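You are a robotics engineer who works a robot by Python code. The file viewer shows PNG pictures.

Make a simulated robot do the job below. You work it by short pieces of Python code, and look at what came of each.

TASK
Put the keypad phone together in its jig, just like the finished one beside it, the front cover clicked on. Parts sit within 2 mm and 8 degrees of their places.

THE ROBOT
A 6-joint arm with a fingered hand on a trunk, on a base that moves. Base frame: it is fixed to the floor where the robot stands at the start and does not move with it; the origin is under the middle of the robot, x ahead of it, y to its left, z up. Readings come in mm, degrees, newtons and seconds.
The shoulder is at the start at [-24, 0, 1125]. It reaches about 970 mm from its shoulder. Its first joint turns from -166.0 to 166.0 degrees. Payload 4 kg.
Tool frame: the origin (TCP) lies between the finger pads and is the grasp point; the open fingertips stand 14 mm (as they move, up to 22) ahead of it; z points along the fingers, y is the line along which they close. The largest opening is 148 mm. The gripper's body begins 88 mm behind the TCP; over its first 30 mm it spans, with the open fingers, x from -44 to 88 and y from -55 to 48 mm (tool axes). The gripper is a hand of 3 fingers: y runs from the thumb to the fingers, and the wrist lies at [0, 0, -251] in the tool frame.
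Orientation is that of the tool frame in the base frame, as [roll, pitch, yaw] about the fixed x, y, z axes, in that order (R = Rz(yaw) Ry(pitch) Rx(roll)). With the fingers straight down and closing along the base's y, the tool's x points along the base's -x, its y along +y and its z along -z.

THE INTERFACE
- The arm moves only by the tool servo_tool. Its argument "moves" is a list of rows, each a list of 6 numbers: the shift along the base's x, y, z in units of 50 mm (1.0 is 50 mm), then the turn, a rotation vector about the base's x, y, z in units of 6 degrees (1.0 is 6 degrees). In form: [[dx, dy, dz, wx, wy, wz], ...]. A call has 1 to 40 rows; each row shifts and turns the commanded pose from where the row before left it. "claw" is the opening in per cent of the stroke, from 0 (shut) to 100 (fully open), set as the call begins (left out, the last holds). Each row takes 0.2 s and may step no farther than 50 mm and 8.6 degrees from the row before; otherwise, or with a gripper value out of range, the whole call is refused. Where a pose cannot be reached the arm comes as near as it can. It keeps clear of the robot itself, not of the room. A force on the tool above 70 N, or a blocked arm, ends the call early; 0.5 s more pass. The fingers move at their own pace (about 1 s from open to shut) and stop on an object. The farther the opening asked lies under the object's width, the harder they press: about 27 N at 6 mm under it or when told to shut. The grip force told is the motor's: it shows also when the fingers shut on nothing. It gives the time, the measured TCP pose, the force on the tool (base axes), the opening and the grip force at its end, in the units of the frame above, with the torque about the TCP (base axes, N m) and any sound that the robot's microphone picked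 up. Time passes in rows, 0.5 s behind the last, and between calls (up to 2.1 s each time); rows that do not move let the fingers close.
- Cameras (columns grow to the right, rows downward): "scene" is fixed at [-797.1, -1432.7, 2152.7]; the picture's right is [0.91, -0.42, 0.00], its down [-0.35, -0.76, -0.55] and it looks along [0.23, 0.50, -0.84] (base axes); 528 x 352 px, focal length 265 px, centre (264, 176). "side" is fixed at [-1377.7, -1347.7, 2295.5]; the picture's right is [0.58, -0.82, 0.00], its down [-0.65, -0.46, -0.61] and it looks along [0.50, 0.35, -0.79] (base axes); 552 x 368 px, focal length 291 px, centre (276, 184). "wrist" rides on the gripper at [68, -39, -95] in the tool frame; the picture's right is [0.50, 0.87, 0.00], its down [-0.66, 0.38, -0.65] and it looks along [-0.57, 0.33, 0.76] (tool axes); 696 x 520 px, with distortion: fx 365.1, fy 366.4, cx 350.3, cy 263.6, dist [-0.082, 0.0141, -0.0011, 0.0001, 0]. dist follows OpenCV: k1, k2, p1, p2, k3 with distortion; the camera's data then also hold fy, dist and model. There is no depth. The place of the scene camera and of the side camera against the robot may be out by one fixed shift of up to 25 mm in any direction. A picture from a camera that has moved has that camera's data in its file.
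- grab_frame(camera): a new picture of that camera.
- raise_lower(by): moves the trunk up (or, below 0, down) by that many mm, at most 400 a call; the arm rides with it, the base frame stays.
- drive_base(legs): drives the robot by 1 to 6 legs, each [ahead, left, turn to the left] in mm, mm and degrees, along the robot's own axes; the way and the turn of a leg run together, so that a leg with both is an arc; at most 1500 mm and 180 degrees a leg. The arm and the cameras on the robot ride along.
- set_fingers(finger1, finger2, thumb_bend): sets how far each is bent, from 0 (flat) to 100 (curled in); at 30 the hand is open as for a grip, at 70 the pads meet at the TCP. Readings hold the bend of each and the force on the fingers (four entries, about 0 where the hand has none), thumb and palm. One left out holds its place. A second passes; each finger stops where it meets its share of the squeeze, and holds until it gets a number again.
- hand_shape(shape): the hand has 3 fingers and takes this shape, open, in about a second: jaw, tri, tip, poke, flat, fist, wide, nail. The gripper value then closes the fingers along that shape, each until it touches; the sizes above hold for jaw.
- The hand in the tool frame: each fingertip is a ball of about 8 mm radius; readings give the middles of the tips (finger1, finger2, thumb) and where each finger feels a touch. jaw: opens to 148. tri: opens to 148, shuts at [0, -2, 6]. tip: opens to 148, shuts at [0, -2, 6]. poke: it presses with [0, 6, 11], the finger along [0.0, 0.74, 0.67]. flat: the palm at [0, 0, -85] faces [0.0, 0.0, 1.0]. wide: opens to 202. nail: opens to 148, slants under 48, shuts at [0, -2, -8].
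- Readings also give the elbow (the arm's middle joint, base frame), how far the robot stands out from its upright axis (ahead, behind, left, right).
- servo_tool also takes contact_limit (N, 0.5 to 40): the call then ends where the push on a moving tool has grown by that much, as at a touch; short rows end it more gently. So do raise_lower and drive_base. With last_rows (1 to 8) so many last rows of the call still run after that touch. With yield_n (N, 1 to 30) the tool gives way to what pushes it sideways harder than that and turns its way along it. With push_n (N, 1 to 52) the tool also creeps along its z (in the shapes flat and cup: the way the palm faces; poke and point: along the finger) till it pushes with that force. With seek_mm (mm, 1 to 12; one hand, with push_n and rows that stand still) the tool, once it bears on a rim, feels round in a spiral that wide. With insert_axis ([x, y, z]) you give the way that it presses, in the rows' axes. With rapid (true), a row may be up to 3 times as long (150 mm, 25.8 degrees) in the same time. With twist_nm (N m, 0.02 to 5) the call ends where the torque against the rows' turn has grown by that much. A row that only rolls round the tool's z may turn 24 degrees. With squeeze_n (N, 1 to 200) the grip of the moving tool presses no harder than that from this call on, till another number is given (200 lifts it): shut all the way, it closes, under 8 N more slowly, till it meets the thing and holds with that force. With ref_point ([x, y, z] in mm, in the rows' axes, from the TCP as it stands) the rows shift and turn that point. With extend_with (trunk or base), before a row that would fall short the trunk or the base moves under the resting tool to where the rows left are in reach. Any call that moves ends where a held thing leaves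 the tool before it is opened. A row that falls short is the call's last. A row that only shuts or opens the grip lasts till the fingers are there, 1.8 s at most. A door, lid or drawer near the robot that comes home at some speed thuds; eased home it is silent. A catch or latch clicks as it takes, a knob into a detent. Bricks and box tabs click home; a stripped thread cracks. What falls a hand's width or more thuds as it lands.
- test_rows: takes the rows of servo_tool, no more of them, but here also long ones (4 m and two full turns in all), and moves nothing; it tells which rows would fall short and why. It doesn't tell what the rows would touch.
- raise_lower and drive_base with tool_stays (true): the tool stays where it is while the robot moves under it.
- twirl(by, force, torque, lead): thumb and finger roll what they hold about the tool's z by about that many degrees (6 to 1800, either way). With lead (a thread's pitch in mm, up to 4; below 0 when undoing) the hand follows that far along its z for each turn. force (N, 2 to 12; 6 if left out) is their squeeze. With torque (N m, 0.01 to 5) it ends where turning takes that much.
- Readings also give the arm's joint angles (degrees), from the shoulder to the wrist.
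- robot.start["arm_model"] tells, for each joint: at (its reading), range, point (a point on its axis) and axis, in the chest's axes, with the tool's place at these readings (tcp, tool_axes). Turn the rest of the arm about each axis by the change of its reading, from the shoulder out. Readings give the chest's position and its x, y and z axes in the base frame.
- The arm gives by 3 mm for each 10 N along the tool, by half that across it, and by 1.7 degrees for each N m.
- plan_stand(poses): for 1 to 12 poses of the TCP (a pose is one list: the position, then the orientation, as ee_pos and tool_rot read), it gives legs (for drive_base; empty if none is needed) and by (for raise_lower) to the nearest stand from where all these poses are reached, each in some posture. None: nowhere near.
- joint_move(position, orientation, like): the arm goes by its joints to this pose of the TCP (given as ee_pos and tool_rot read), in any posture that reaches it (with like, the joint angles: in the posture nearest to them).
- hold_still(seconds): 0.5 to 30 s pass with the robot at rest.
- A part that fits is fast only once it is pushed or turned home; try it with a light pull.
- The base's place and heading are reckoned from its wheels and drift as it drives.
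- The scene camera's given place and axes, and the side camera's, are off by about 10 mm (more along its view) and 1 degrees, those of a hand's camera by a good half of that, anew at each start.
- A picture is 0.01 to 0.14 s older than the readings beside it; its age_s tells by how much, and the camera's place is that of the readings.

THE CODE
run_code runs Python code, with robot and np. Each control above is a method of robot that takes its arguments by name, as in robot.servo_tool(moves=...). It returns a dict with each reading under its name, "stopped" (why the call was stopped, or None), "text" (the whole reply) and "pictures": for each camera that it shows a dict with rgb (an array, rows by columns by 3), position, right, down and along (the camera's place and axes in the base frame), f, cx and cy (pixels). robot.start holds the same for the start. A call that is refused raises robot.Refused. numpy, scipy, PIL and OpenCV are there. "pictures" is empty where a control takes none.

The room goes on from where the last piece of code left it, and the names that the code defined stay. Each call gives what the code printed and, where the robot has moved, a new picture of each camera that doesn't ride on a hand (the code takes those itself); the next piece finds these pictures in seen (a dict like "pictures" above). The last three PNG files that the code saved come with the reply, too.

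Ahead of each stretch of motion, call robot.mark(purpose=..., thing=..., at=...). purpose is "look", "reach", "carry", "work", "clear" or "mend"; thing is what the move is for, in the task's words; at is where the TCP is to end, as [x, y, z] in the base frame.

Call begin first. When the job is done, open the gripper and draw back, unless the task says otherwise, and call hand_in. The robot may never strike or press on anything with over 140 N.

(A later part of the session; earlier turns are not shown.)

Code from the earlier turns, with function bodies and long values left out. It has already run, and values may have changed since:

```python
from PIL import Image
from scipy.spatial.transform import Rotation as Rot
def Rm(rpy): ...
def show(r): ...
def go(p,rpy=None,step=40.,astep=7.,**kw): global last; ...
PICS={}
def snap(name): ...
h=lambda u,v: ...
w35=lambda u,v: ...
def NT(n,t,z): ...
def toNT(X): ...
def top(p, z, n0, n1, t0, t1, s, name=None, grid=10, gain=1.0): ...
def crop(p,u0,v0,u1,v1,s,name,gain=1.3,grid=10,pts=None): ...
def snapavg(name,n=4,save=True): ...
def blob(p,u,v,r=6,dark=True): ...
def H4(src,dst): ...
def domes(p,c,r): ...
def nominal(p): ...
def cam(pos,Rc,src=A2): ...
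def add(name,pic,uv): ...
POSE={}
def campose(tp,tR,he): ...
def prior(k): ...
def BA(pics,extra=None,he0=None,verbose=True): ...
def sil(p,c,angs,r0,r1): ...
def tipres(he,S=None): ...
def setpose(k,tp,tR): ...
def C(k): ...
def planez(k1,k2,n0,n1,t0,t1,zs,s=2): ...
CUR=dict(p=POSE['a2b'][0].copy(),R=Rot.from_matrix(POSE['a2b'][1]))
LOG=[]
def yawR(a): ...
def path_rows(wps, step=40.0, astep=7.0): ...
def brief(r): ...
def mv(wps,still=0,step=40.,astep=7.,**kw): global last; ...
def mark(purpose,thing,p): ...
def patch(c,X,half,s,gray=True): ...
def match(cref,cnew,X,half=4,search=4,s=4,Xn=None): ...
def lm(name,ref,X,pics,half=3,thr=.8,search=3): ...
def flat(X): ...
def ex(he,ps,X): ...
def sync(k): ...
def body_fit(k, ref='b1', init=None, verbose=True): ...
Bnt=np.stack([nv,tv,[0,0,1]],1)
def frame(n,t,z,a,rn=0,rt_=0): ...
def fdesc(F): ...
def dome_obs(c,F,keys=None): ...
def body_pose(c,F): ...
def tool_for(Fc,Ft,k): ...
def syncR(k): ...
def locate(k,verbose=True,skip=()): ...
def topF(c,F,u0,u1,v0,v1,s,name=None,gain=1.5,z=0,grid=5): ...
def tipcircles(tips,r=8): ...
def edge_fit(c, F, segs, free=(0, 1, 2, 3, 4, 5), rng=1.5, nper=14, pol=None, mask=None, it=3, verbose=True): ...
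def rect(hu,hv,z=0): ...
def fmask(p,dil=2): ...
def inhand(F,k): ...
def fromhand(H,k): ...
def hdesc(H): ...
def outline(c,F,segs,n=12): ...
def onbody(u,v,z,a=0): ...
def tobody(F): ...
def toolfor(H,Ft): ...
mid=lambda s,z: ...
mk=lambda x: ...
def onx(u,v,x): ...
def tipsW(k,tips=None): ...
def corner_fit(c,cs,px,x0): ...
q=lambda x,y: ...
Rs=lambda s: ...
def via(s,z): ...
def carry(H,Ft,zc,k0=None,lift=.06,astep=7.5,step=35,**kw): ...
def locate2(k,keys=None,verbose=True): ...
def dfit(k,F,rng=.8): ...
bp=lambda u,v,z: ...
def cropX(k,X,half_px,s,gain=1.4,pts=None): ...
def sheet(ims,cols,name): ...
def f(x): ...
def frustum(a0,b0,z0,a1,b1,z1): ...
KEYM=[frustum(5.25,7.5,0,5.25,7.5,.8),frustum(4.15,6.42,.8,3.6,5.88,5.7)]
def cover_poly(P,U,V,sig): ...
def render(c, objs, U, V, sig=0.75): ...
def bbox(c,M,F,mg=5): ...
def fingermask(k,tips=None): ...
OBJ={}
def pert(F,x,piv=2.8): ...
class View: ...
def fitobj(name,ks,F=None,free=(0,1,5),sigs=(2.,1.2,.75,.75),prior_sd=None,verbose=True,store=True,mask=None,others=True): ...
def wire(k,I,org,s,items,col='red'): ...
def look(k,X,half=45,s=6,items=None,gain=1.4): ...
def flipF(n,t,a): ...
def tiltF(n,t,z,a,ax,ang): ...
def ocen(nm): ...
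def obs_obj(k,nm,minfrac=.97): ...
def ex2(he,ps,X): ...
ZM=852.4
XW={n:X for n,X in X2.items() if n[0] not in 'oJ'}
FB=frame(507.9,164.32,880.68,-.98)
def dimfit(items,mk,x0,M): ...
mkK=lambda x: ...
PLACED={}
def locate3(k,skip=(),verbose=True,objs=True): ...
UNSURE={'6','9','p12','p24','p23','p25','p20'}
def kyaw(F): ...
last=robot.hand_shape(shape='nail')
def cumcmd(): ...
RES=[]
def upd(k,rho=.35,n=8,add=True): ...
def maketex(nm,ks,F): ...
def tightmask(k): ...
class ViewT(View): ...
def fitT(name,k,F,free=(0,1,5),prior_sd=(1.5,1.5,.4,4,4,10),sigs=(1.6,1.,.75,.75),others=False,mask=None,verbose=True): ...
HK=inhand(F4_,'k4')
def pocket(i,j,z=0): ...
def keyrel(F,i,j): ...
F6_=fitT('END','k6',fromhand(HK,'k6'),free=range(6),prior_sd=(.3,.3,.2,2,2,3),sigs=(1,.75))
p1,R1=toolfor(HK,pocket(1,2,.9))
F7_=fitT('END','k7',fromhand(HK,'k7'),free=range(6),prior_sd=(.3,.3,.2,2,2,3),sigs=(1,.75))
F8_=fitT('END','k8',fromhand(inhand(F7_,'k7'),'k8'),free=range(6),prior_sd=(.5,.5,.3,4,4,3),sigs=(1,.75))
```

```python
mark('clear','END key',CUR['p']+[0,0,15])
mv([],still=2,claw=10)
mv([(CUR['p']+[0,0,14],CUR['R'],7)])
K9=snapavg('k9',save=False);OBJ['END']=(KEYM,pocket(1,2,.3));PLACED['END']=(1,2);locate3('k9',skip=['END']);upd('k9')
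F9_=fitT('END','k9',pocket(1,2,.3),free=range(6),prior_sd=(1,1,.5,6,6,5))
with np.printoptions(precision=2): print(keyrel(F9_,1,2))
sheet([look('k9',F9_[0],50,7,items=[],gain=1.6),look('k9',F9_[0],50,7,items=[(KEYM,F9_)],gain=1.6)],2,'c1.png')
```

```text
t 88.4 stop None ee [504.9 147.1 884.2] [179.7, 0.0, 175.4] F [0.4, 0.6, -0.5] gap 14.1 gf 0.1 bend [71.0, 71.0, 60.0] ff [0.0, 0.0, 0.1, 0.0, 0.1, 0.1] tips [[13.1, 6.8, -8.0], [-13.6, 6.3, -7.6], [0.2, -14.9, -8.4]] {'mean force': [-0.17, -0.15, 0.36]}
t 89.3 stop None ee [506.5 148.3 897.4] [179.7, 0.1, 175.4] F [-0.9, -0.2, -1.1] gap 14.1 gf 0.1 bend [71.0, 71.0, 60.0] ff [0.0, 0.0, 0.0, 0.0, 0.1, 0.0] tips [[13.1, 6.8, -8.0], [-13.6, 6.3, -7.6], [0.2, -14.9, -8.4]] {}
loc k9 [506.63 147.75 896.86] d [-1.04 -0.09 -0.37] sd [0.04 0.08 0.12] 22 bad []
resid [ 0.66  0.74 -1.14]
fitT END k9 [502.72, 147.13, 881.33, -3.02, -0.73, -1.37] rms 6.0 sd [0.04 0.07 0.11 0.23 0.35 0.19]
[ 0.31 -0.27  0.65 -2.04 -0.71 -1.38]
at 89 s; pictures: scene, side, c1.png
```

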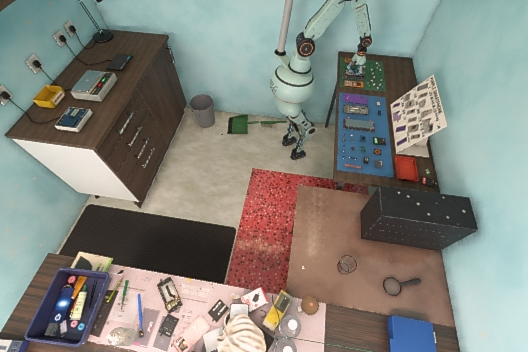

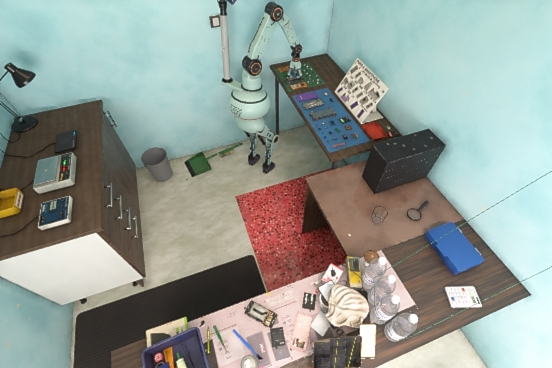

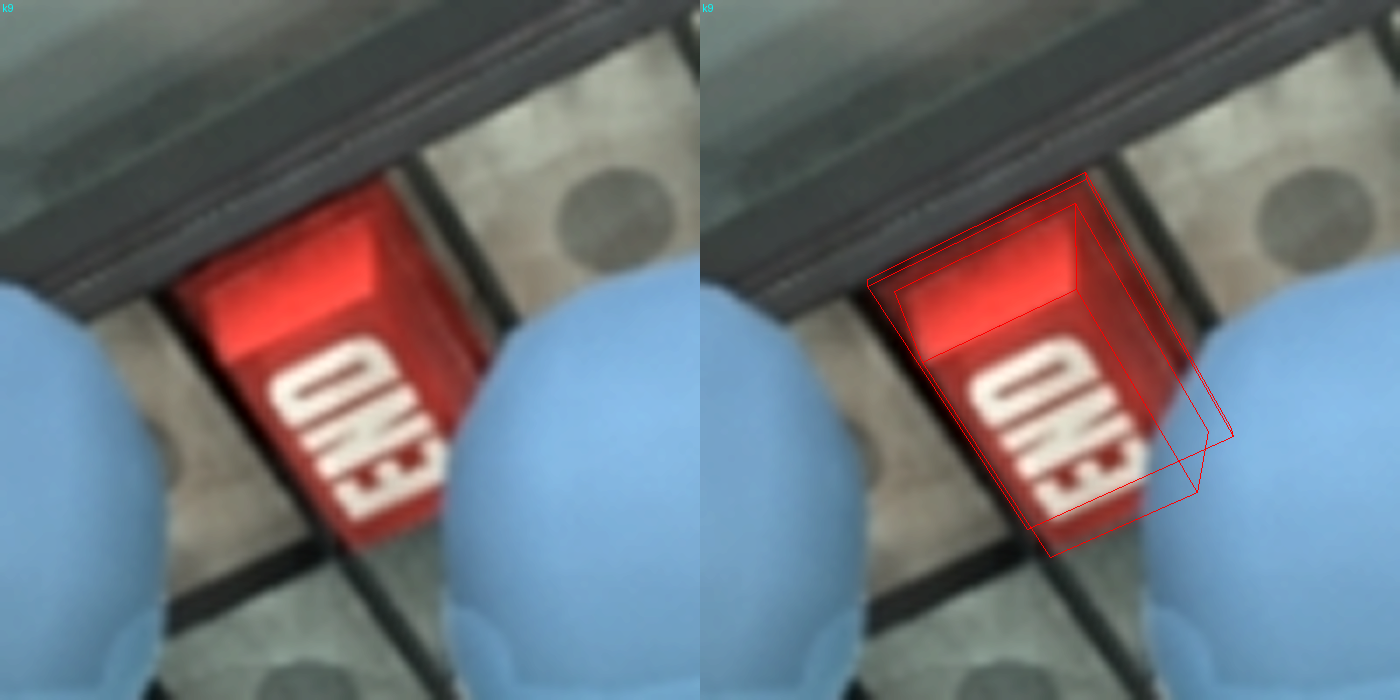

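```python
OBJ['END']=(KEYM,F9_)
am=robot.start['arm_model'];JI=[0,1,3,4,5,6]
AX=np.array(am['axis']);PT=np.array(am['point']);Q0=np.array(am['at'])
CHP=np.array([113.7,.2,1129.3]);CHR=np.array([[0.9912,-0.0062,-0.1322],[0.0063,1.0,0.0],[0.1322,-0.0008,0.9912]]).T
def fk(q):
    R=np.eye(3);t=np.zeros(3);ax=[];pt=[]
    for i,j in enumerate(JI):
        a_=R@AX[j];p_=R@PT[j]+t;ax.append(CHR@a_);pt.append(CHR@p_+CHP)
        Rj=Rot.from_rotvec(a_/np.linalg.norm(a_)*np.radians(q[i]-Q0[j])).as_matrix();R=Rj@R;t=Rj@(t-p_)+p_
    P=CHR@(R@np.array(am['tcp'])+t)+CHP;RR=CHR@R@np.array(am['tool_axes']).T
    J=np.array([np.r_[np.cross(a_,P-p_)*np.pi/180,a_] for a_,p_ in zip(ax,pt)]).T
    return P,RR,J
def ik(P,R,q):
    q=np.array(q,float)
    for it in range(8):
        p_,R_,J=fk(q);e=np.r_[P-p_,(R*Rot.from_matrix(R_).inv()).as_rotvec(degrees=True)];q+=np.clip(np.linalg.solve(J,e),-30,30)
        if np.abs(e).max()<1e-3: break
    return q
qn=np.array(last['joint angles'])[JI];print(fk(qn)[0],last['ee_pos'])
def cmdtraj(i0=20):
    b=np.mean([r[0] for r in RES],0);Rb_=Rot.concatenate([r[1] for r in RES]).mean()
    cum=np.zeros(3);Rc=Rot.identity();q=np.array([15,30,100,0,45,-100.]);out=[]
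    for i,L in enumerate(LOG):
        for r in L[4]:
            cum=cum+np.array(r[:3])*50;Rc=Rot.from_rotvec(np.array(r[3:])*6,degrees=True)*Rc
            if i>=i0:
                if any(r) or not out: q=ik(cum+b,Rc*Rb_,q)
                out.append((i,q.copy(),cum+b,Rc*Rb_))
    return out
TR=cmdtraj()
def joint_resid():
    seenk=set();out=[]
    for i,L in enumerate(LOG):
        ks=[k for k in POSE if 'ee' in PICS[k] and np.allclose(PICS[k]['ee'],L[2],atol=.01) and k not in seenk]
        if i>=22 and ks:
            k=ks[0];seenk.add(k);T=[t for t in TR if t[0]<=i];q=T[-1][1];J=fk(q)[2]
            e=np.r_[POSE[k][0]-T[-1][2],(Rot.from_matrix(POSE[k][1])*T[-1][3].inv()).as_rotvec(degrees=True)]
            dq=np.diff([t[1] for t in T],axis=0);dq=dq[np.abs(dq).max(1)>1e-6]
            out.append((k,np.linalg.solve(J,e),dq[-2:].sum(0) if len(dq)>1 else dq[-1],dq[-1],toNT(e[:3])))
    return out
with np.printoptions(precision=2,linewidth=200):
    for k,eq,d2_,d1_,e in joint_resid(): print(k,'e',e,'eq',eq,'last dq',d1_)
```

```text
[ 504.  -151.4  896.9] [505.5, -151.5, 897.4]
e7 e [ 0.3  -0.12  0.5 ] eq [ 0.07 -0.06  0.    0.18  0.01 -0.33] last dq [ 0.01 -0.29  0.   -0.02  0.29  0.02]
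e8 e [-0.03  0.41 -0.16] eq [-0.03  0.    0.04  0.11 -0.09 -0.27] last dq [ 0.19  0.32 -0.03  1.03  0.88 -6.81]
e9 e [-0.26 -0.31  0.64] eq [ 0.07 -0.06 -0.04  0.17  0.23 -0.06] last dq [-0.01  0.42  0.02  0.03 -0.44 -0.03]
e10 e [1.2  0.2  0.21] eq [ 0.07  0.09 -0.26  0.13  0.2  -0.09] last dq [-0.04  0.25  0.07 -0.02 -0.35  0.01]
g1 e [-1.39  1.55  0.34] eq [-0.34 -0.12  0.13 -0.42  0.05  0.71] last dq [ 0.65  0.5   0.04  0.27 -0.5   1.23]
g2 e [-0.18  0.59  0.94] eq [ 0.01 -0.2   0.15  0.31 -0.11 -0.13] last dq [-0.01  0.19  0.02  0.03 -0.2  -0.02]
g3 e [0.11 0.37 1.05] eq [-0.15 -0.15  0.   -0.41  0.06  0.55] last dq [ 0.13 -0.13  0.64  1.45 -0.95 -1.57]
g4 e [-0.14  0.04  0.9 ] eq [-0.12 -0.12 -0.02 -0.44  0.15  0.48] last dq [ 0.13 -0.13  0.64  1.45 -0.95 -1.57]
g5 e [-0.02  0.39 -0.31] eq [-0.06  0.1  -0.14 -0.06  0.17  0.17] last dq [ 0.08 -0.01  0.03  0.02 -0.02 -0.1 ]
k1 e [ 0.37 -0.75 -2.27] eq [-0.    0.26 -0.01 -0.3  -0.28 -0.08] last dq [-0.02  0.62 -0.01  0.04 -0.6  -0.03]
k2 e [ 0.45 -1.74  0.37] eq [ 0.17 -0.16  0.28 -0.05 -0.37 -0.12] last dq [-0.01  0.19 -0.05  0.08 -0.11  0.18]
k3 e [ 0.23 -0.42  0.09] eq [ 0.08 -0.12  0.25  0.16 -0.4  -0.31] last dq [-0.02  0.15 -0.02 -0.09 -0.14 -0.07]
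k4 e [ 0.17 -0.59  0.27] eq [ 0.1  -0.15  0.27  0.17 -0.38 -0.31] last dq [-0.02  0.15 -0.02 -0.09 -0.14 -0.07]
k5 e [ 0.22 -0.1  -1.22] eq [ 0.04  0.05  0.21  0.16 -0.51 -0.38] last dq [ 0.01 -0.35  0.02 -0.02  0.33  0.02]
k6 e [ 0.02 -0.24  0.28] eq [-0.01  0.03 -0.16 -0.26  0.31  0.33] last dq [ 0.18  0.07  0.29  0.15 -0.34 -0.69]
k7 e [-0.87 -0.43  0.61] eq [-0.07 -0.09 -0.01 -0.53  0.29  0.66] last dq [-0.    0.08  0.01  0.04 -0.09 -0.04]
k8 e [-0.72  0.2  -0.33] eq [-0.16  0.06 -0.05 -0.52  0.17  0.73] last dq [ 0.01  0.09 -0.19 -0.03  0.1   0.03]
k9 e [ 0.71  0.35 -1.65] eq [-0.11  0.36 -0.25 -0.28  0.03  0.49] last dq [ 0.05 -0.99 -0.07 -0.26  1.05  0.24]
at 89 s; pictures: none, as the robot has not moved
```

```python
def boxsd(P,F,c,hs):
    q=np.abs((P-F[0])@F[1]-c)-hs;return np.linalg.norm(np.maximum(q,0),axis=-1)+np.minimum(q.max(-1),0)
FIX={'riserB':(frame(494.5,260,ZM,-5),(0,0,4),(48,15.5,4)),'riserD':(frame(645,338,ZM,10.5),(0,0,4),(11,13,4)),
 'cover':(frame(511,355,ZM,1.2),(0,0,5.5),(68,30,5.5)),'fin':(frame(506,66,ZM,-1.1),(0,0,7.2),(68,29.5,7.2)),
 'jigbase':(frame(508.5,164.4,ZM,-1),(0,0,2.5),(81.5,33,2.5)),'jig':(frame(508.5,164.4,ZM,-1),(0,0,12),(71.5,32.5,12)),'body':(FB,(.5,0,-3.5),(65,27,5))}
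def obstacles(skip=()):
    out=[(n,F,np.array(c,float),np.array(h_,float)) for n,(F,c,h_) in FIX.items() if n not in skip]
    for n,(M,F) in OBJ.items():
        if n in skip: continue
        if M is KEYM: out+=[(n,F,np.array([0,0,2.85]),np.array([3.9,6.2,2.85])),(n,F,np.array([0,0,.2]),np.array([5.3,7.5,.6]))]
        else: out.append((n,F,np.array([0,0,4.]),np.array([3.75,5.5,4.])))
    return out
FD3=np.array([[np.cos(np.radians(a)),np.sin(np.radians(a)),0] for a in (30,150,270)])
def handspheres(rs,zt=-8):
    rs=np.broadcast_to(rs,3);S=[]
    for d,r in zip(FD3,rs):
        l=np.array([-d[1],d[0],0]);Z=np.array([0,0,1.])
        for dr,dz,rad in ((0,0,8),(5,-2.1,8.3),(10,-4.2,8.7),(15.5,-6.5,9.3),(21.5,-9,10),(28,-18,10.5),(35,-27,11),(42,-36,12)): S.append(np.r_[d*(r+dr)+Z*(zt+dz),rad])
        for s in (-4,0,4): S.append(np.r_[d*(r-4.3)+l*s+Z*(zt+7.4),.7])
    return np.array(S)
def clearance(P,R,rs,skip=(),obs=None,zt=-8):
    S=handspheres(rs,zt);W=P+R.apply(S[:,:3]);best=(99,None)
    for n,F,c,h_ in (obstacles(skip) if obs is None else obs):
        if np.linalg.norm(F[0]-P)>140: continue
        d=(boxsd(W,F,c,h_)-S[:,3]).min()
        if d<best[0]: best=(round(float(d),1),n)
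    return best
GH=3.6  # TCP above the key's base
def grip_pose(F,rel,gh=GH):
    off=0.
    k=int(round(rel/30))%12
    off=np.zeros(3)
    if k%2==1: off=np.array([2.2 if k%4==1 else -2.2,0,0])
    R=Rot.from_matrix(F[1]@Bnt.T)*yawR(rel)
    return F[0]+F[1]@(off+[0,0,gh]),R
wrap=lambda a:(a+180)%360-180
def options(nm,F=None,ro=14.5):
    F=OBJ[nm][1] if F is None else F;ob=obstacles([nm]);out=[]
    for rel in range(-150,181,30):
        P,R=grip_pose(F,rel);c1=min(clearance(P,R,ro,obs=ob),clearance(P,R,11.3,obs=ob));out.append((rel,round(wrap(kyaw(F)+rel)),c1))
    return out
for nm in OBJ:
    if nm[0]!='p' and nm not in PLACED and nm not in('MENU',):
        o=options(nm);print(nm,round(kyaw(OBJ[nm][1])),[(a,c) for a,b,c in o if a in(-30,0,30,60)])
```

```text
7 -10 [(-30, (-12.9, 'jig')), (0, (-8.5, 'jig')), (30, (3.8, 'jigbase')), (60, (0.5, 'jig'))]
5 132 [(-30, (2.1, 'cover')), (0, (8.8, 'riserD')), (30, (6.3, 'p00')), (60, (3.6, 'cover'))]
BACK 164 [(-30, (1.4, '#')), (0, (4.0, 'riserD')), (30, (6.0, 'riserD')), (60, (7.0, '#'))]
# -166 [(-30, (10.2, 'BACK')), (0, (1.7, 'BACK')), (30, (3.0, '3')), (60, (9.2, 'riserD'))]
3 50 [(-30, (-1.4, '*')), (0, (-0.0, '*')), (30, (3.0, 'p10')), (60, (6.5, 'p10'))]
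1 15 [(-30, (-4.9, 'OK')), (0, (-4.4, 'p15')), (30, (-4.2, 'p15')), (60, (-4.5, 'OK'))]
4 -24 [(-30, (-2.3, 'p14')), (0, (-4.4, 'p14')), (30, (-4.4, 'p14')), (60, (-3.6, 'p14'))]
0 -5 [(-30, (-4.4, 'p11')), (0, (-4.2, 'p11')), (30, (-1.6, 'p11')), (60, (-4.2, 'p11'))]
TORCH -117 [(-30, (-2.6, 'p13')), (0, (-4.4, 'p03')), (30, (-3.3, 'p03')), (60, (0.4, 'p03'))]
CALL -28 [(-30, (-4.4, 'p05')), (0, (-4.3, 'p05')), (30, (-3.2, 'p05')), (60, (-4.4, 'p05'))]
8 -46 [(-30, (-3.8, 'fin')), (0, (-4.4, 'p04')), (30, (-4.4, 'p04')), (60, (-1.8, 'p04'))]
* -3 [(-30, (3.7, 'p20')), (0, (3.6, 'p20')), (30, (3.5, 'p20')), (60, (3.6, 'p20'))]
2 17 [(-30, (3.5, 'p23')), (0, (3.5, 'p23')), (30, (3.5, 'p23')), (60, (3.5, 'p23'))]
OK -12 [(-30, (3.5, 'p25')), (0, (3.5, 'p25')), (30, (3.5, 'p25')), (60, (3.5, 'p25'))]
6 -26 [(-30, (-7.4, 'p03')), (0, (-5.8, 'TORCH')), (30, (-7.0, 'p02')), (60, (-0.1, 'p02'))]
9 153 [(-30, (-11.3, 'p14')), (0, (-9.8, '4')), (30, (-4.6, 'p15')), (60, (-4.3, '1'))]
at 89 s; pictures: none, as the robot has not moved
```

```python
LAYOUT=[['MENU','TORCH','BACK'],['CALL','OK','END'],['1','2','3'],['4','5','6'],['7','8','9'],['*','0','#']]
HOME={n:(i,j) for i,r in enumerate(LAYOUT) for j,n in enumerate(r)}
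CNT=[0]
def shot(skip=(),save=False):
    CNT[0]+=1;k='s%d'%CNT[0];snapavg(k,n=3,save=save);locate3(k,skip=skip);return k
def ayaw(R): d=Bnt.T@R.apply([-1,0,0]);return np.degrees(np.arctan2(d[1],d[0]))
AY=[29.]
def unw(a,ref): return ref+wrap(a-ref)
def Rpath(R0,R1,a0,a1):
    T0=yawR(a0).inv()*R0;T1=yawR(a1).inv()*R1;rv=(T1*T0.inv()).as_rotvec()
    return lambda s:yawR(a0+(a1-a0)*s)*Rot.from_rotvec(rv*s)*T0
def travel(P1,R1,a1,rs,skip=(),up=9,down=9,low=0.,vend=2.5,margin=4,dry=False):
    # rise, arc over, come straight down; returns rows
    P0=CUR['p'].copy();R0=CUR['R'];a0=unw(ayaw(R0),AY[0]);Rs=Rpath(R0,R1,a0,a1);ob=obstacles(skip)
    D=np.linalg.norm((P1-P0)[:2]);n=int(max(3,np.ceil(D/32),np.ceil(abs(a1-a0)/7.4),np.ceil((R1*R0.inv()).magnitude()*57.3/7.4 if abs(a1-a0)<170 else 0)))+1
    w=np.ones(n);w[0]=w[-1]=.55;S=np.r_[0,np.cumsum(w)/w.sum()]
    # height needed along the way
    fine=np.linspace(0,1,41);need=[]
    for s in fine:
        z=(P0[2]+up)*(1-s)+(P1[2]+down)*s;xy=(P0+(P1-P0)*s)[:2]
        while z<930 and min(clearance(np.r_[xy,z],Rs(s),rs,obs=ob)[0],clearance(np.r_[xy,z-low],Rs(s),8.,obs=ob)[0] if low else 99)<(margin if 0<s<1 else 0): z+=1.5
        need.append(z)
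    need=np.array(need);zz=np.array([need[(fine>=S[max(i-1,0)]-1e-9)&(fine<=S[min(i+1,n)]+1e-9)].max() if 0<i<n else need[0 if i==0 else -1] for i in range(n+1)])
    for it in range(30):
        for i in range(1,n): zz[i]=max(zz[i],(zz[i-1]+zz[i+1])/2)
        zz[0]=max(zz[0],zz[1]-14);zz[-1]=max(zz[-1],zz[-2]-10)
    wps=[]
    rise=zz[0]-P0[2]
    if rise>1:
        if rise>6: wps.append((P0+[0,0,4],R0,50))
        wps.append((np.r_[P0[:2],zz[0]],R0,13))
    wps+=[(np.r_[(P0+(P1-P0)*S[i])[:2],zz[i]],Rs(S[i]),50) for i in range(1,n+1)]
    dz=zz[-1]-P1[2];steps=[];v=vend
    while dz>1e-6: st=min(v,dz) if dz-v>1 else dz;steps.append(st);dz-=st;v=min(v*1.7,11)
    z=zz[-1]
    for st in steps[::-1]: z-=st;wps.append((np.r_[P1[:2],z],R1,50))
    if dry: return wps
    AY[0]=a1;return wps
def mvl(wps,still=1,**kw):
    rows=path_rows(wps,astep=8.5)
    if len(rows)+still>40:
        h_=len(wps)//2;mv(wps[:h_],astep=8.5,**kw)
        if last['stopped']: return last
        return mv(wps[h_:],still=still,astep=8.5,**kw)
    return mv(wps,still=still,astep=8.5,**kw)
def brief(r):
    print('t',r['t'],'STOP '+r['stopped'] if r['stopped'] else '','ee',toNT(r['ee_pos']),'F',r.get('mean force',r['contact_force']),'gap',r['finger_gap'],'ff',[r['finger forces'][i] for i in (0,1,4)],'tips',r['fingertips'],'touch',r.get('touch'),'j6',r['joint angles'][-1],{k:r[k] for k in r if k not in robot.start and k not in('mean force','touch') and not k.startswith(('joints allow','stopped in'))} or '')
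HELD={}
def reach_key(nm,rel,a1=None,claw=9.5,gh=GH):
    F=OBJ[nm][1];P,R=grip_pose(F,rel,gh);a1=unw(kyaw(F)+rel,AY[0]) if a1 is None else a1
    mark('reach',nm+' key',P)
    mvl(travel(P,R,a1,15.,up=0 if CUR['p'][2]>893 else 8,down=8),claw=claw,squeeze_n=200)
    k=shot([nm]);upd(k);F=fitobj(nm,[k],mask=tightmask(k));print('tips in key frame',((tipsW(k)-F[0])@F[1]).round(1).tolist())
    HELD.update(nm=nm,rel=rel,k=k,gh=gh);return k
def centre_key(tolxy=1.6,tolz=.65):
    nm,rel,k=HELD['nm'],HELD['rel'],HELD['k']
    for it in range(2):
        F=OBJ[nm][1];P,R=grip_pose(F,rel,HELD['gh']);e=P-POSE[k][0];zt=np.array(last['fingertips'])[:,2].mean();e[2]+=np.clip(zt+8,-.6,.6)*.6
        ea=wrap(ayaw(R)-ayaw(Rot.from_matrix(POSE[k][1])))
        print('off',toNT(e),round(ea,1))
        if np.hypot(*e[:2])<tolxy and abs(e[2])<tolz and abs(ea)<6: break
        mv([(CUR['p']+(POSE[k][0]-CUR['p'])*.4+e,R,2)],still=1);k=shot([nm]);upd(k);fitobj(nm,[k],mask=tightmask(k));HELD['k']=k
def close_key(texk=None):
    nm,k=HELD['nm'],HELD['k'];F=OBJ[nm][1];maketex(nm,[k],F)
    mv([],still=4,claw=2,squeeze_n=2)
    k2=shot([nm]);F2=fitT(nm,k2,F);F6=fitT(nm,k2,F2,free=range(6),sigs=(1,.75))
    HELD['H']=inhand(F2,k2);HELD['k2']=k2;print('in hand',hdesc(HELD['H']))
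    sheet([look(k,F[0],45,5,items=[(KEYM,F)],gain=1.6),look(k2,F2[0],45,5,items=[],gain=2.),look(k2,F2[0],45,5,items=[(KEYM,F2)],gain=2.)],3,'c1.png')
reach_key('7',30);centre_key();close_key()
```

```text
t 91.4  ee [589.4 219.9 856.3] F [-0.5, 0.4, 0.3] gap 14.1 ff [0.1, 0.0, 0.1] tips [[13.1, 6.8, -8.0], [-13.6, 6.3, -7.6], [0.2, -14.9, -8.4]] touch None j6 -96.1 
loc s1 [590.53 219.69 856.98] d [-0.21  0.22  0.58] sd [0.22 0.15 0.18] 9 bad []
resid [0.47 0.03 0.29]
7 [588.36, 220.52, 852.4, -10.96, 0.0, 0.0] rms 5.3 sd [0.01 0.02 0.17] 1
tips in key frame [[-12.5, -1.3, 12.5], [10.7, 12.0, 12.2], [9.8, -13.2, 13.1]]
off [-0.   0.4 -1. ] -1.1
t 92.0  ee [588.7 220.5 855.7] F [-0.9, -0.6, 0.4] gap 14.1 ff [0.0, 0.1, 0.0] tips [[13.1, 6.8, -8.0], [-13.6, 6.3, -7.6], [0.2, -14.9, -8.4]] touch None j6 -94.9 
loc s2 [589.78 220.65 855.41] d [-0.12 -0.13 -0.07] sd [0.21 0.14 0.17] 10 bad []
resid [-0.3   0.33 -0.25]
7 [588.43, 220.52, 852.4, -10.31, 0.0, 0.0] rms 5.5 sd [0.01 0.01 0.16] 1
off [ 0.8 -0.5  0.6] 0.6
t 93.4  ee [588.9 220.4 856. ] F [0.31, -0.05, 0.25] gap 6.2 ff [1.3, 1.6, 1.5] tips [[9.5, 5.5, -7.8], [-10.3, 5.6, -8.2], [0.4, -10.6, -7.5]] touch [[3.8, 3.8, 0.0], [-5.0, 4.8, -0.2], [1.5, -6.2, 0.5]] j6 -95.0 
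loc s3 [589.96 220.58 855.68] d [-0.07 -0.15 -0.07] sd [0.24 0.15 0.19] 8 bad []
fitT 7 s3 [588.25, 221.78, 852.4, -9.6, 0.0, 0.0] rms 3.6 sd [0.02 0.03 0.33]
fitT 7 s3 [589.02, 222.18, 851.67, -10.59, -1.04, -4.77] rms 3.5 sd [0.1  0.13 0.19 0.47 0.61 0.3 ]
in hand [1.22, 1.71, 3.27, -28.77, 0.29, 0.07]
at 93 s; pictures: scene, side, c1.png
```

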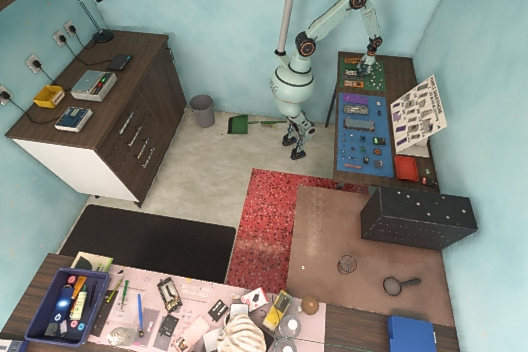

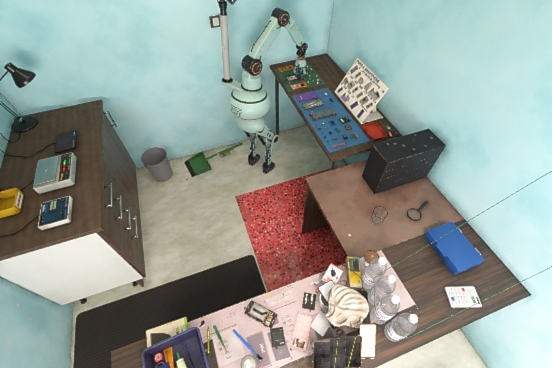

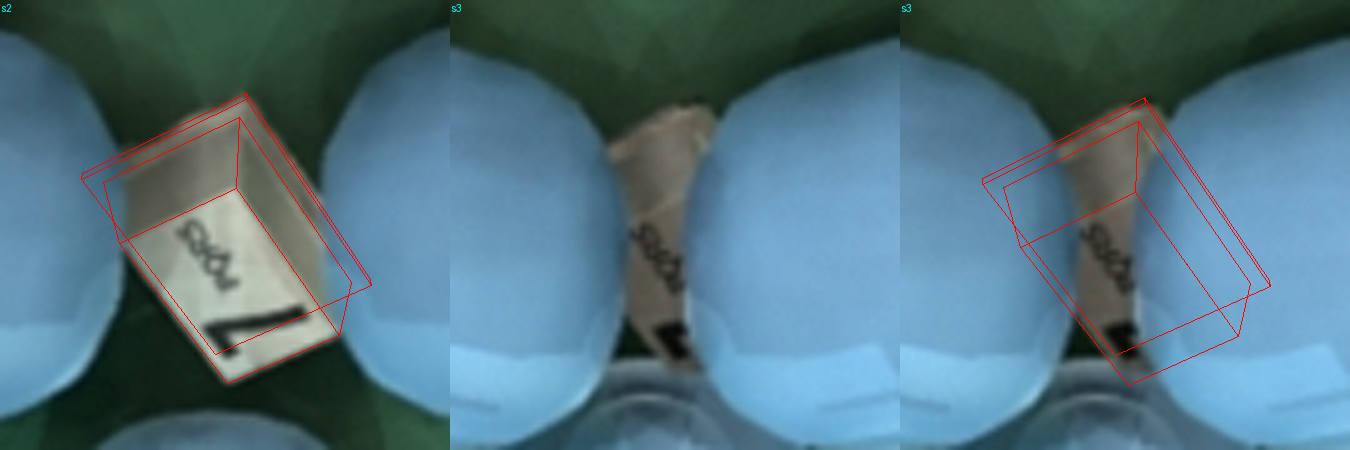

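```python
def floor_z(H,ij,nm):
    ob=[o for o in obstacles([nm]) if o[0] in PLACED]
    for z in np.arange(.7,5,.2):
        P,R=toolfor(H,pocket(*ij,z))
        if not ob or clearance(P,R,11.3,obs=ob)[0]>-.3: break
    return z
def held_fit(k,sd=(.4,.4,.3,4,4,3)):
    nm=HELD['nm'];F=fitT(nm,k,fromhand(HELD['H'],k),free=range(6),prior_sd=sd,sigs=(1.3,1,.75),verbose=False)
    HELD['H']=inhand(F,k);HELD['kl']=k;e=keyrel(F,*HOME[nm]);HELD['e']=e
    print('key vs pocket',e.round(2).tolist(),'in hand',hdesc(HELD['H']));return F,e
def carry_key(hover=3.):
    nm=HELD['nm'];ij=HOME[nm];H=HELD['H'];zf=floor_z(H,ij,nm);HELD['zf']=zf
    P,R=toolfor(H,pocket(*ij,max(hover,zf+.3)));a1=AY[0]+wrap(-1-kyaw(fromhand(H,HELD['k2']))) if 'a1' not in HELD else HELD.pop('a1')
    mark('carry',nm+' key',toolfor(H,pocket(*ij,zf))[0]);UNSURE.add(nm);OBJ.pop(nm)
    mvl(travel(P,R,unw(ayaw(R),a1),11.5,up=9,down=6,low=4,vend=2,margin=3))
    k=shot();upd(k);F,e=held_fit(k);print('floor',round(zf,1))
    sheet([look(k,F[0],45,5,items=[],gain=1.6),look(k,F[0],45,5,items=[(KEYM,F)],gain=1.6)],2,'c1.png');return k
def step_key(z,level=True,rho=.6):
    nm=HELD['nm'];k=HELD['kl'];H=HELD['H'];F=fromhand(H,k);G=pocket(*HOME[nm],z)
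    cur=POSE[k][0];Rc_=Rot.from_matrix(POSE[k][1])
    if level: P,R=toolfor(H,G)
    else: P,R=cur+(G[0]-F[0]),Rc_
    cum,_=cumcmd();b=np.mean([r[0] for r in RES[-8:]],0);CUR['p']=cum+b+rho*(cur-cum-b)
    mv([(P,R*Rc_.inv()*CUR['R'],1.5)],still=1);k=shot();upd(k);return held_fit(k)
def good(e,zf,tol=.45):
    m=np.radians(abs(e[3]));return abs(e[0])+m*5<tol+.15 and abs(e[1])+m*3<tol+.15 and max(abs(e[0]),abs(e[1]))<tol and e[2]<zf+1.0
def release_key(rise=14):
    nm=HELD['nm'];ij=HOME[nm];mark('clear',nm+' key',CUR['p']+[0,0,rise])
    mv([],still=2,claw=9.5)
    mv([(CUR['p']+[0,0,4],CUR['R'],5),(CUR['p']+[0,0,rise],CUR['R'],6)],still=0)
    PLACED[nm]=ij;k=shot();upd(k)
    OBJ[nm]=(KEYM,pocket(*ij,.6))
    F=fitT(nm,k,OBJ[nm][1],free=range(6),prior_sd=(1,1,.5,6,6,5),others=True,verbose=False);OBJ[nm]=(KEYM,F);UNSURE.discard(nm)
    print('SEAT',nm,keyrel(F,*ij).round(2).tolist())
    sheet([look(k,F[0],55,5,items=[],gain=1.5),look(k,F[0],55,5,items=[(KEYM,F)],gain=1.5)],2,'c2.png')
HELD['H']=inhand(fitT('7','s3',OBJ['7'][1],free=range(6),prior_sd=(1.5,1.5,.25,3,3,10)),'s3')
carry_key()
```

```text
fitT 7 s3 [588.73, 222.14, 852.09, -8.23, 3.01, -3.75] rms 3.6 sd [0.1  0.12 0.17 0.83 0.77 0.4 ]
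t 96.0  ee [466.4 180.2 888.1] F [0.6, 0.5, -0.3] gap 6.1 ff [1.5, 1.3, 1.3] tips [[9.5, 5.5, -7.8], [-10.3, 5.6, -8.2], [0.4, -10.6, -7.5]] touch [[3.9, 3.8, -0.9], [-5.0, 5.5, 0.0], [1.4, -6.1, 0.7]] j6 -97.4 
loc s4 [466.87 181.05 887.81] d [-1.18  0.78 -0.08] sd [0.04 0.02 0.11] 20 bad []
resid [-0.27  0.21  0.46]
key vs pocket [-0.65, -0.22, 3.76, -2.71, -4.3, 2.86] in hand [1.21, 1.71, 3.43, -29.94, -0.71, 0.14]
floor 0.7
at 96 s; pictures: scene, side, c1.png
```

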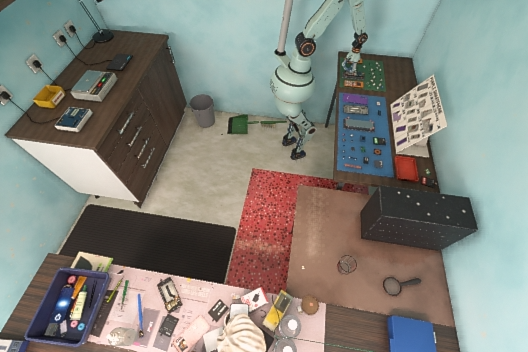

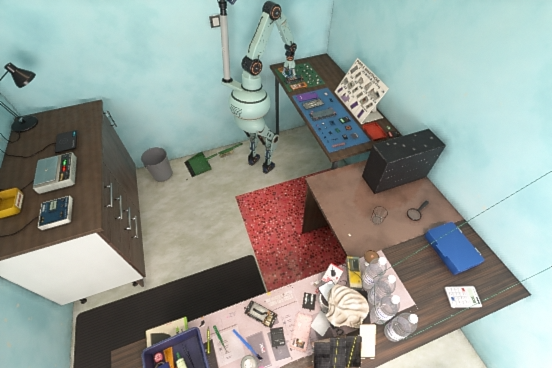

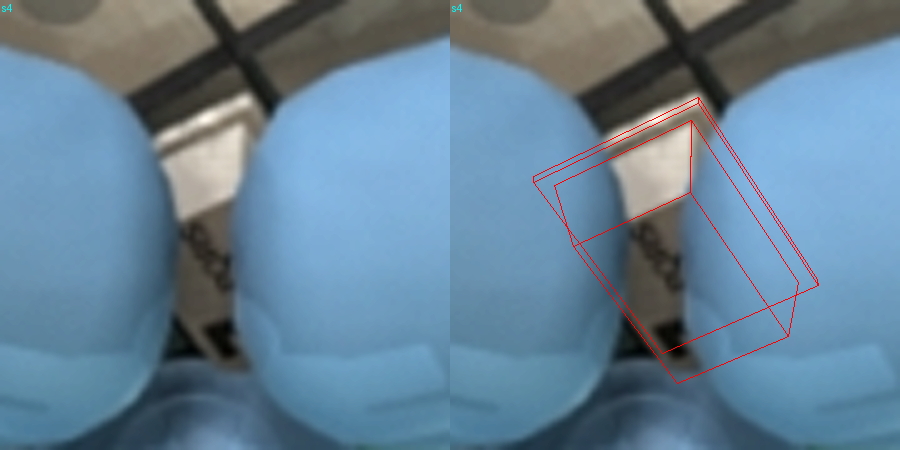

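```python
def seat_key(maxit=4):
    zf=HELD['zf']
    for it in range(maxit):
        tilt=np.hypot(*HELD['e'][4:6]);touching=HELD['e'][2]<2.2
        F,e=step_key(zf,level=not touching)
        if good(e,zf): break
    k=HELD['kl'];sheet([look(k,F[0],45,5,items=[],gain=1.6),look(k,F[0],45,5,items=[(KEYM,F)],gain=1.6)],2,'c1.png')
    return good(e,zf)
ok=seat_key(3);print(ok)
if ok: release_key()
```

```text
t 96.7  ee [468.2 179.7 885.3] F [0.3, 0.6, -0.1] gap 6.4 ff [2.0, 1.5, 1.4] tips [[9.5, 5.5, -7.8], [-9.8, 5.9, -9.6], [0.4, -10.6, -7.5]] touch [[4.5, 1.9, -0.1], [-5.0, 5.0, -0.8], [1.2, -6.9, -0.2]] j6 -110.0 
loc s5 [468.03 181.05 884.43] d [-0.39  0.79 -0.39] sd [0.05 0.03 0.1 ] 14 bad []
resid [ 0.45  0.06 -0.18]
key vs pocket [0.36, 0.3, 0.21, -0.56, 4.07, 2.42] in hand [1.26, 2.16, 3.56, -30.74, 4.19, -0.13]
True
t 97.9  ee [468.2 179.8 885.3] F [0.15, -0.06, -0.06] gap 13.1 ff [0.0, 0.0, 0.1] tips [[12.8, 7.5, -8.1], [-11.9, 7.4, -8.3], [-1.1, -15.3, -8.6]] touch None j6 -109.9 
t 98.9  ee [466.4 179.  898.4] F [0.3, -0.2, -0.1] gap 13.1 ff [0.1, 0.0, 0.0] tips [[12.8, 7.5, -8.1], [-11.9, 7.4, -8.3], [-1.1, -15.3, -8.6]] touch None j6 -109.5 
loc s6 [467.64 180.31 898.35] d [-0.46 -0.13  0.04] sd [0.04 0.02 0.1 ] 22 bad []
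resid [ 0.06 -0.63 -0.17]
SEAT 7 [0.2, -0.28, 0.31, -0.16, 0.31, 2.09]
at 99 s; pictures: scene, side, c1.png, c2.png
```

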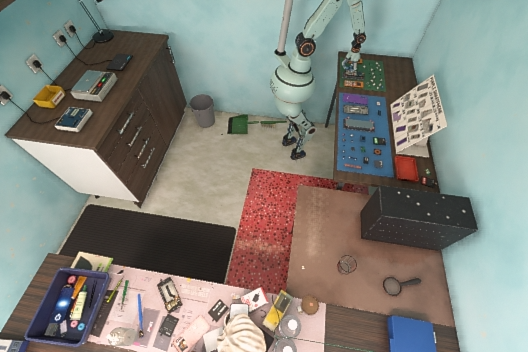

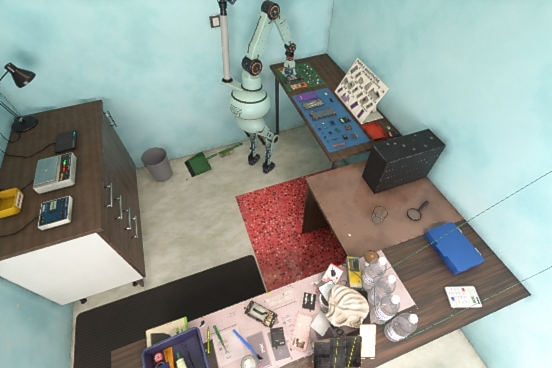

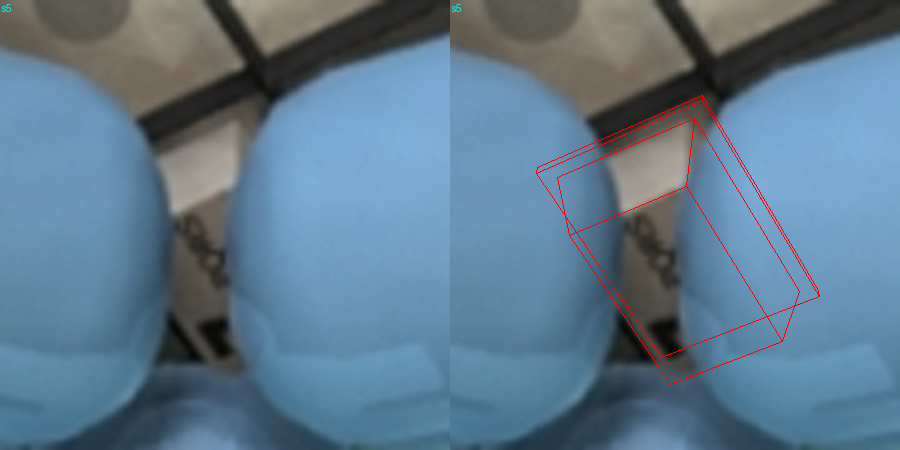

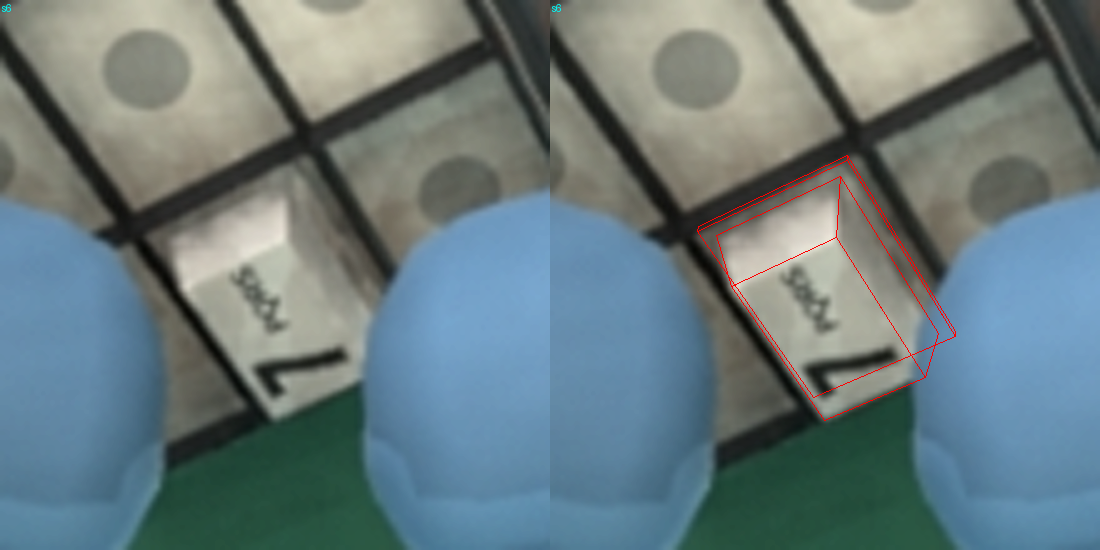

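```python
import inspect
for n,(M,F) in OBJ.items():
    if M is KEYM: print(n,fdesc(F))
print(FIX.keys());print(XW.keys())
```

```text
5 [596.83, 293.91, 852.4, 132.16, 0.0, 0.0]
END [502.72, 147.13, 881.33, -3.02, -0.73, -1.37]
BACK [695.96, 353.8, 852.4, 163.81, 0.0, 0.0]
# [706.55, 322.62, 852.4, -165.78, 0.0, 0.0]
3 [691.27, 291.25, 852.4, 49.51, 0.0, 0.0]
1 [678.79, 52.85, 852.4, 14.74, 0.0, 0.0]
4 [655.89, 91.3, 852.4, -23.9, 0.0, 0.0]
0 [655.59, 218.4, 852.4, -5.03, 0.0, 0.0]
TORCH [642.94, 131.11, 852.4, -116.78, 0.0, 0.0]
CALL [616.51, 64.4, 852.4, -28.18, 0.0, 0.0]
8 [610.26, 97.84, 852.4, -46.41, 0.0, 0.0]
MENU [648.76, 258.71, 858.1, 14.12, 0.0, 180.0]
* [710.85, 255.62, 860.4, -3.48, 0.0, 0.0]
2 [708.55, 135.4, 860.4, 16.54, 0.0, 0.0]
OK [707.97, 55.33, 860.4, -11.99, 0.0, 0.0]
6 [658.47, 168.86, 858.35, -24.07, 12.07, -30.63]
9 [698.24, 89.45, 857.79, 156.83, 5.21, -35.52]
7 [465.69, 181.77, 880.99, -1.14, 0.35, 2.09]
dict_keys(['riserB', 'riserD', 'cover', 'fin', 'jigbase', 'jig', 'body'])
dict_keys(['d00', 'd01', 'd02', 'd10', 'd11', 'd12', 'd20', 'd21', 'd22', 'd30', 'd31', 'd32', 'd40', 'd41', 'd42', 'd50', 'd51', 'd52', 'matFL', 'matFR', 'dispFL', 'dispNL', 'covslot', 'finslot', 'speck1', 'speck2', 'speck3', 'jigNL', 'jigFR', 'jigFL', 'tick8', 'tick9', 'tick10', 'tick11', 'tick12', 'tick13', 'tick14', 'tick15', 'tick16', 'sp4', 'sp5', 'sp6', 'sp7', 'fMENU', 'fCALL', 'fTORCH', 'fOK', 'fBACK', 'f1'])
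at 99 s; pictures: none, as the robot has not moved
```

```python
for n,(M,F) in OBJ.items():
    if M is not KEYM: print(n,fdesc(F)[:4],end='; ')
print(AY,CNT,toNT(CUR['p']))
k='s%d'%CNT[0];Image.fromarray(np.clip(PICS[k]['rgb']*1.4,0,255).astype(np.uint8)).resize((1392,1040),Image.BICUBIC).save('a.png')
```

```text
p00 [630.56, 257.77, 852.4, -17.54]; p01 [629.44, 217.74, 852.4, -20.42]; p02 [628.36, 177.55, 852.4, 10.5]; p03 [627.64, 137.62, 852.4, -21.5]; p04 [626.76, 97.8, 852.4, 0.06]; p05 [626.13, 58.59, 852.4, -16.7]; p10 [670.18, 256.73, 852.4, 6.62]; p11 [670.48, 216.68, 852.4, -0.07]; p12 [669.23, 177.37, 852.4, -19.28]; p13 [667.75, 136.83, 852.4, -16.36]; p14 [666.92, 97.26, 852.4, -5.84]; p15 [666.56, 56.73, 852.4, 12.34]; p20 [710.38, 256.41, 852.4, -0.97]; p21 [709.44, 215.74, 852.4, -3.06]; p22 [708.85, 175.98, 852.4, -14.41]; p23 [706.73, 136.38, 852.4, 31.15]; p24 [706.83, 96.43, 852.4, -24.13]; p25 [708.29, 56.27, 852.4, 15.07]; [np.float64(26.248141415326614)] [6] [467.6 180.7 898.5]
at 99 s; pictures: a.png
```

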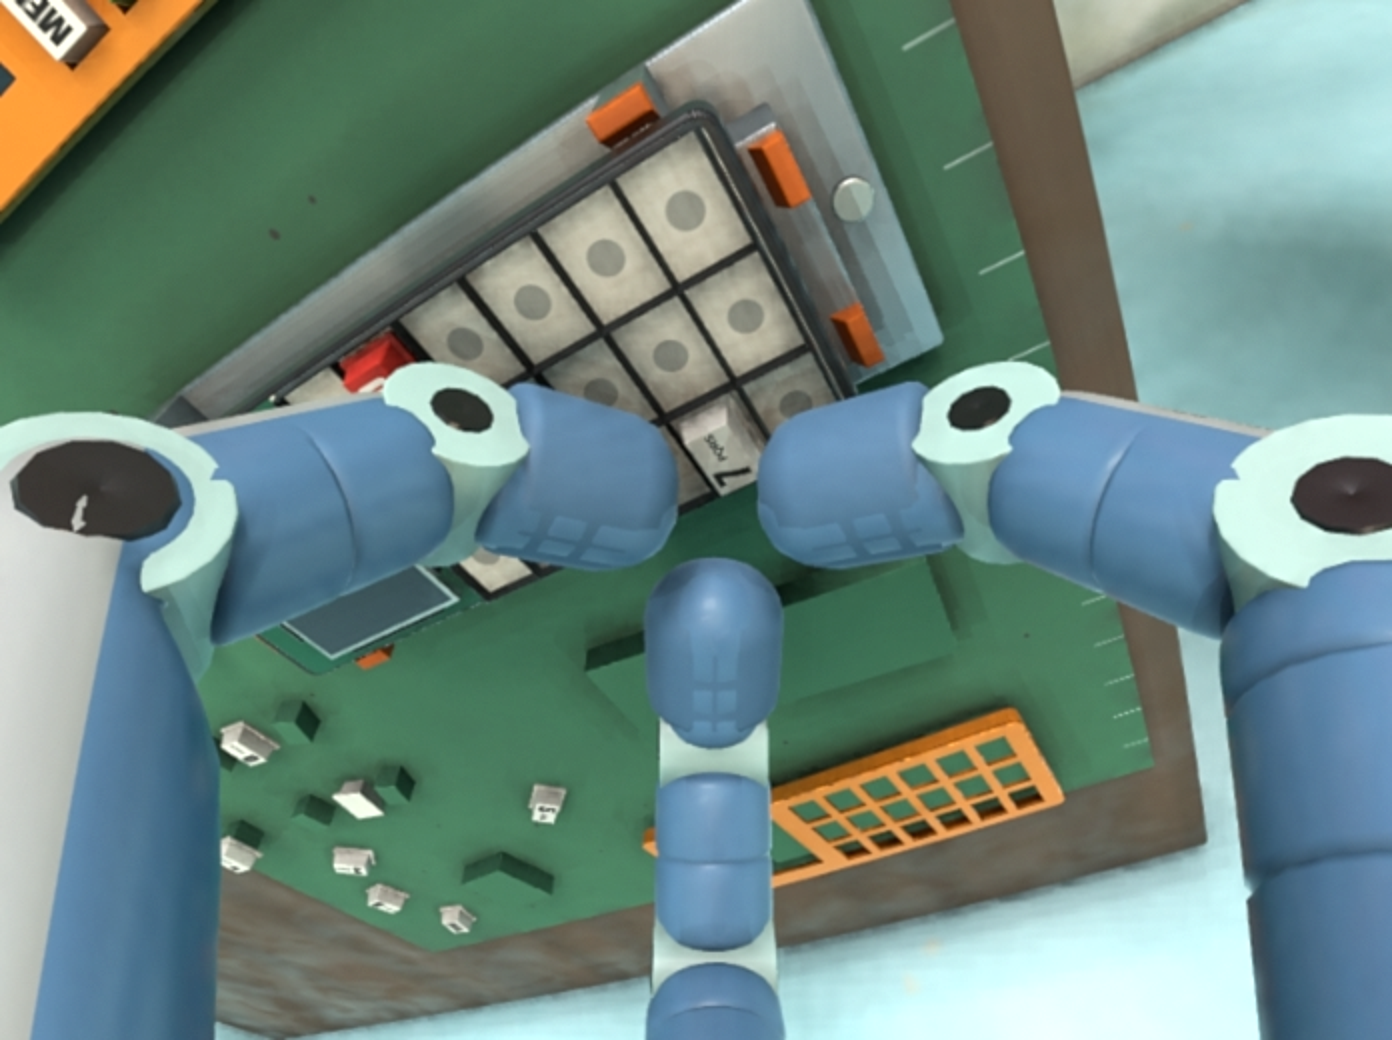

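```python
for nm in ['5','BACK','#','3','*','2','OK']:
    print(nm,[(r,a,c[0]) for r,a,c in options(nm) if r%60])
print(HOME)
```

```text
5 [(-150, -18, 2.1), (-90, 42, 6.3), (-30, 102, 2.1), (30, 162, 6.3), (90, -138, 2.1), (150, -78, 6.3)]
BACK [(-150, 14, 1.4), (-90, 74, 6.0), (-30, 134, 1.4), (30, -166, 6.0), (90, -106, 1.4), (150, -46, 6.0)]
# [(-150, 44, 10.2), (-90, 104, 3.0), (-30, 164, 10.2), (30, -136, 3.0), (90, -76, 10.2), (150, -16, 3.0)]
3 [(-150, -100, -1.4), (-90, -40, 3.0), (-30, 20, -1.4), (30, 80, 3.0), (90, 140, -1.4), (150, -160, 3.0)]
* [(-150, -153, 3.7), (-90, -93, 3.5), (-30, -33, 3.7), (30, 27, 3.5), (90, 87, 3.7), (150, 147, 3.5)]
2 [(-150, -133, 3.5), (-90, -73, 3.5), (-30, -13, 3.5), (30, 47, 3.5), (90, 107, 3.5), (150, 167, 3.5)]
OK [(-150, -162, 3.5), (-90, -102, 3.5), (-30, -42, 3.5), (30, 18, 3.5), (90, 78, 3.5), (150, 138, 3.5)]
{'MENU': (0, 0), 'TORCH': (0, 1), 'BACK': (0, 2), 'CALL': (1, 0), 'OK': (1, 1), 'END': (1, 2), '1': (2, 0), '2': (2, 1), '3': (2, 2), '4': (3, 0), '5': (3, 1), '6': (3, 2), '7': (4, 0), '8': (4, 1), '9': (4, 2), '*': (5, 0), '0': (5, 1), '#': (5, 2)}
at 99 s; pictures: none, as the robot has not moved
```

```python
k=reach_key('BACK',-90,gh=3.9)
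F=OBJ['BACK'][1];sheet([look(k,F[0],60,5,items=[],gain=1.6),look(k,F[0],60,5,items=[(KEYM,F)],gain=1.6)],2,'c1.png')
P,R=grip_pose(F,-90,3.9);print(toNT(P-POSE[k][0]))
```

```text
t 101.8  ee [694.  352.9 856.7] F [-0.4, 0.6, 0.1] gap 13.1 ff [0.0, 0.0, 0.0] tips [[12.8, 7.5, -8.1], [-11.9, 7.4, -8.3], [-1.1, -15.3, -8.6]] touch None j6 -139.0 
loc s7 [694.97 354.48 856.61] d [0.15 0.05 0.04] sd [0.22 0.3  0.66] 1 bad []
resid [ 0.9  -0.18  0.34]
BACK [695.89, 353.93, 852.4, 164.44, 0.0, 0.0] rms 7.1 sd [0.02 0.01 0.16] 1
tips in key frame [[8.7, 12.4, 12.3], [8.3, -12.3, 12.5], [-14.3, -1.2, 12.8]]
[-1.2  0.  -0.3]
at 102 s; pictures: scene, side, c1.png
```

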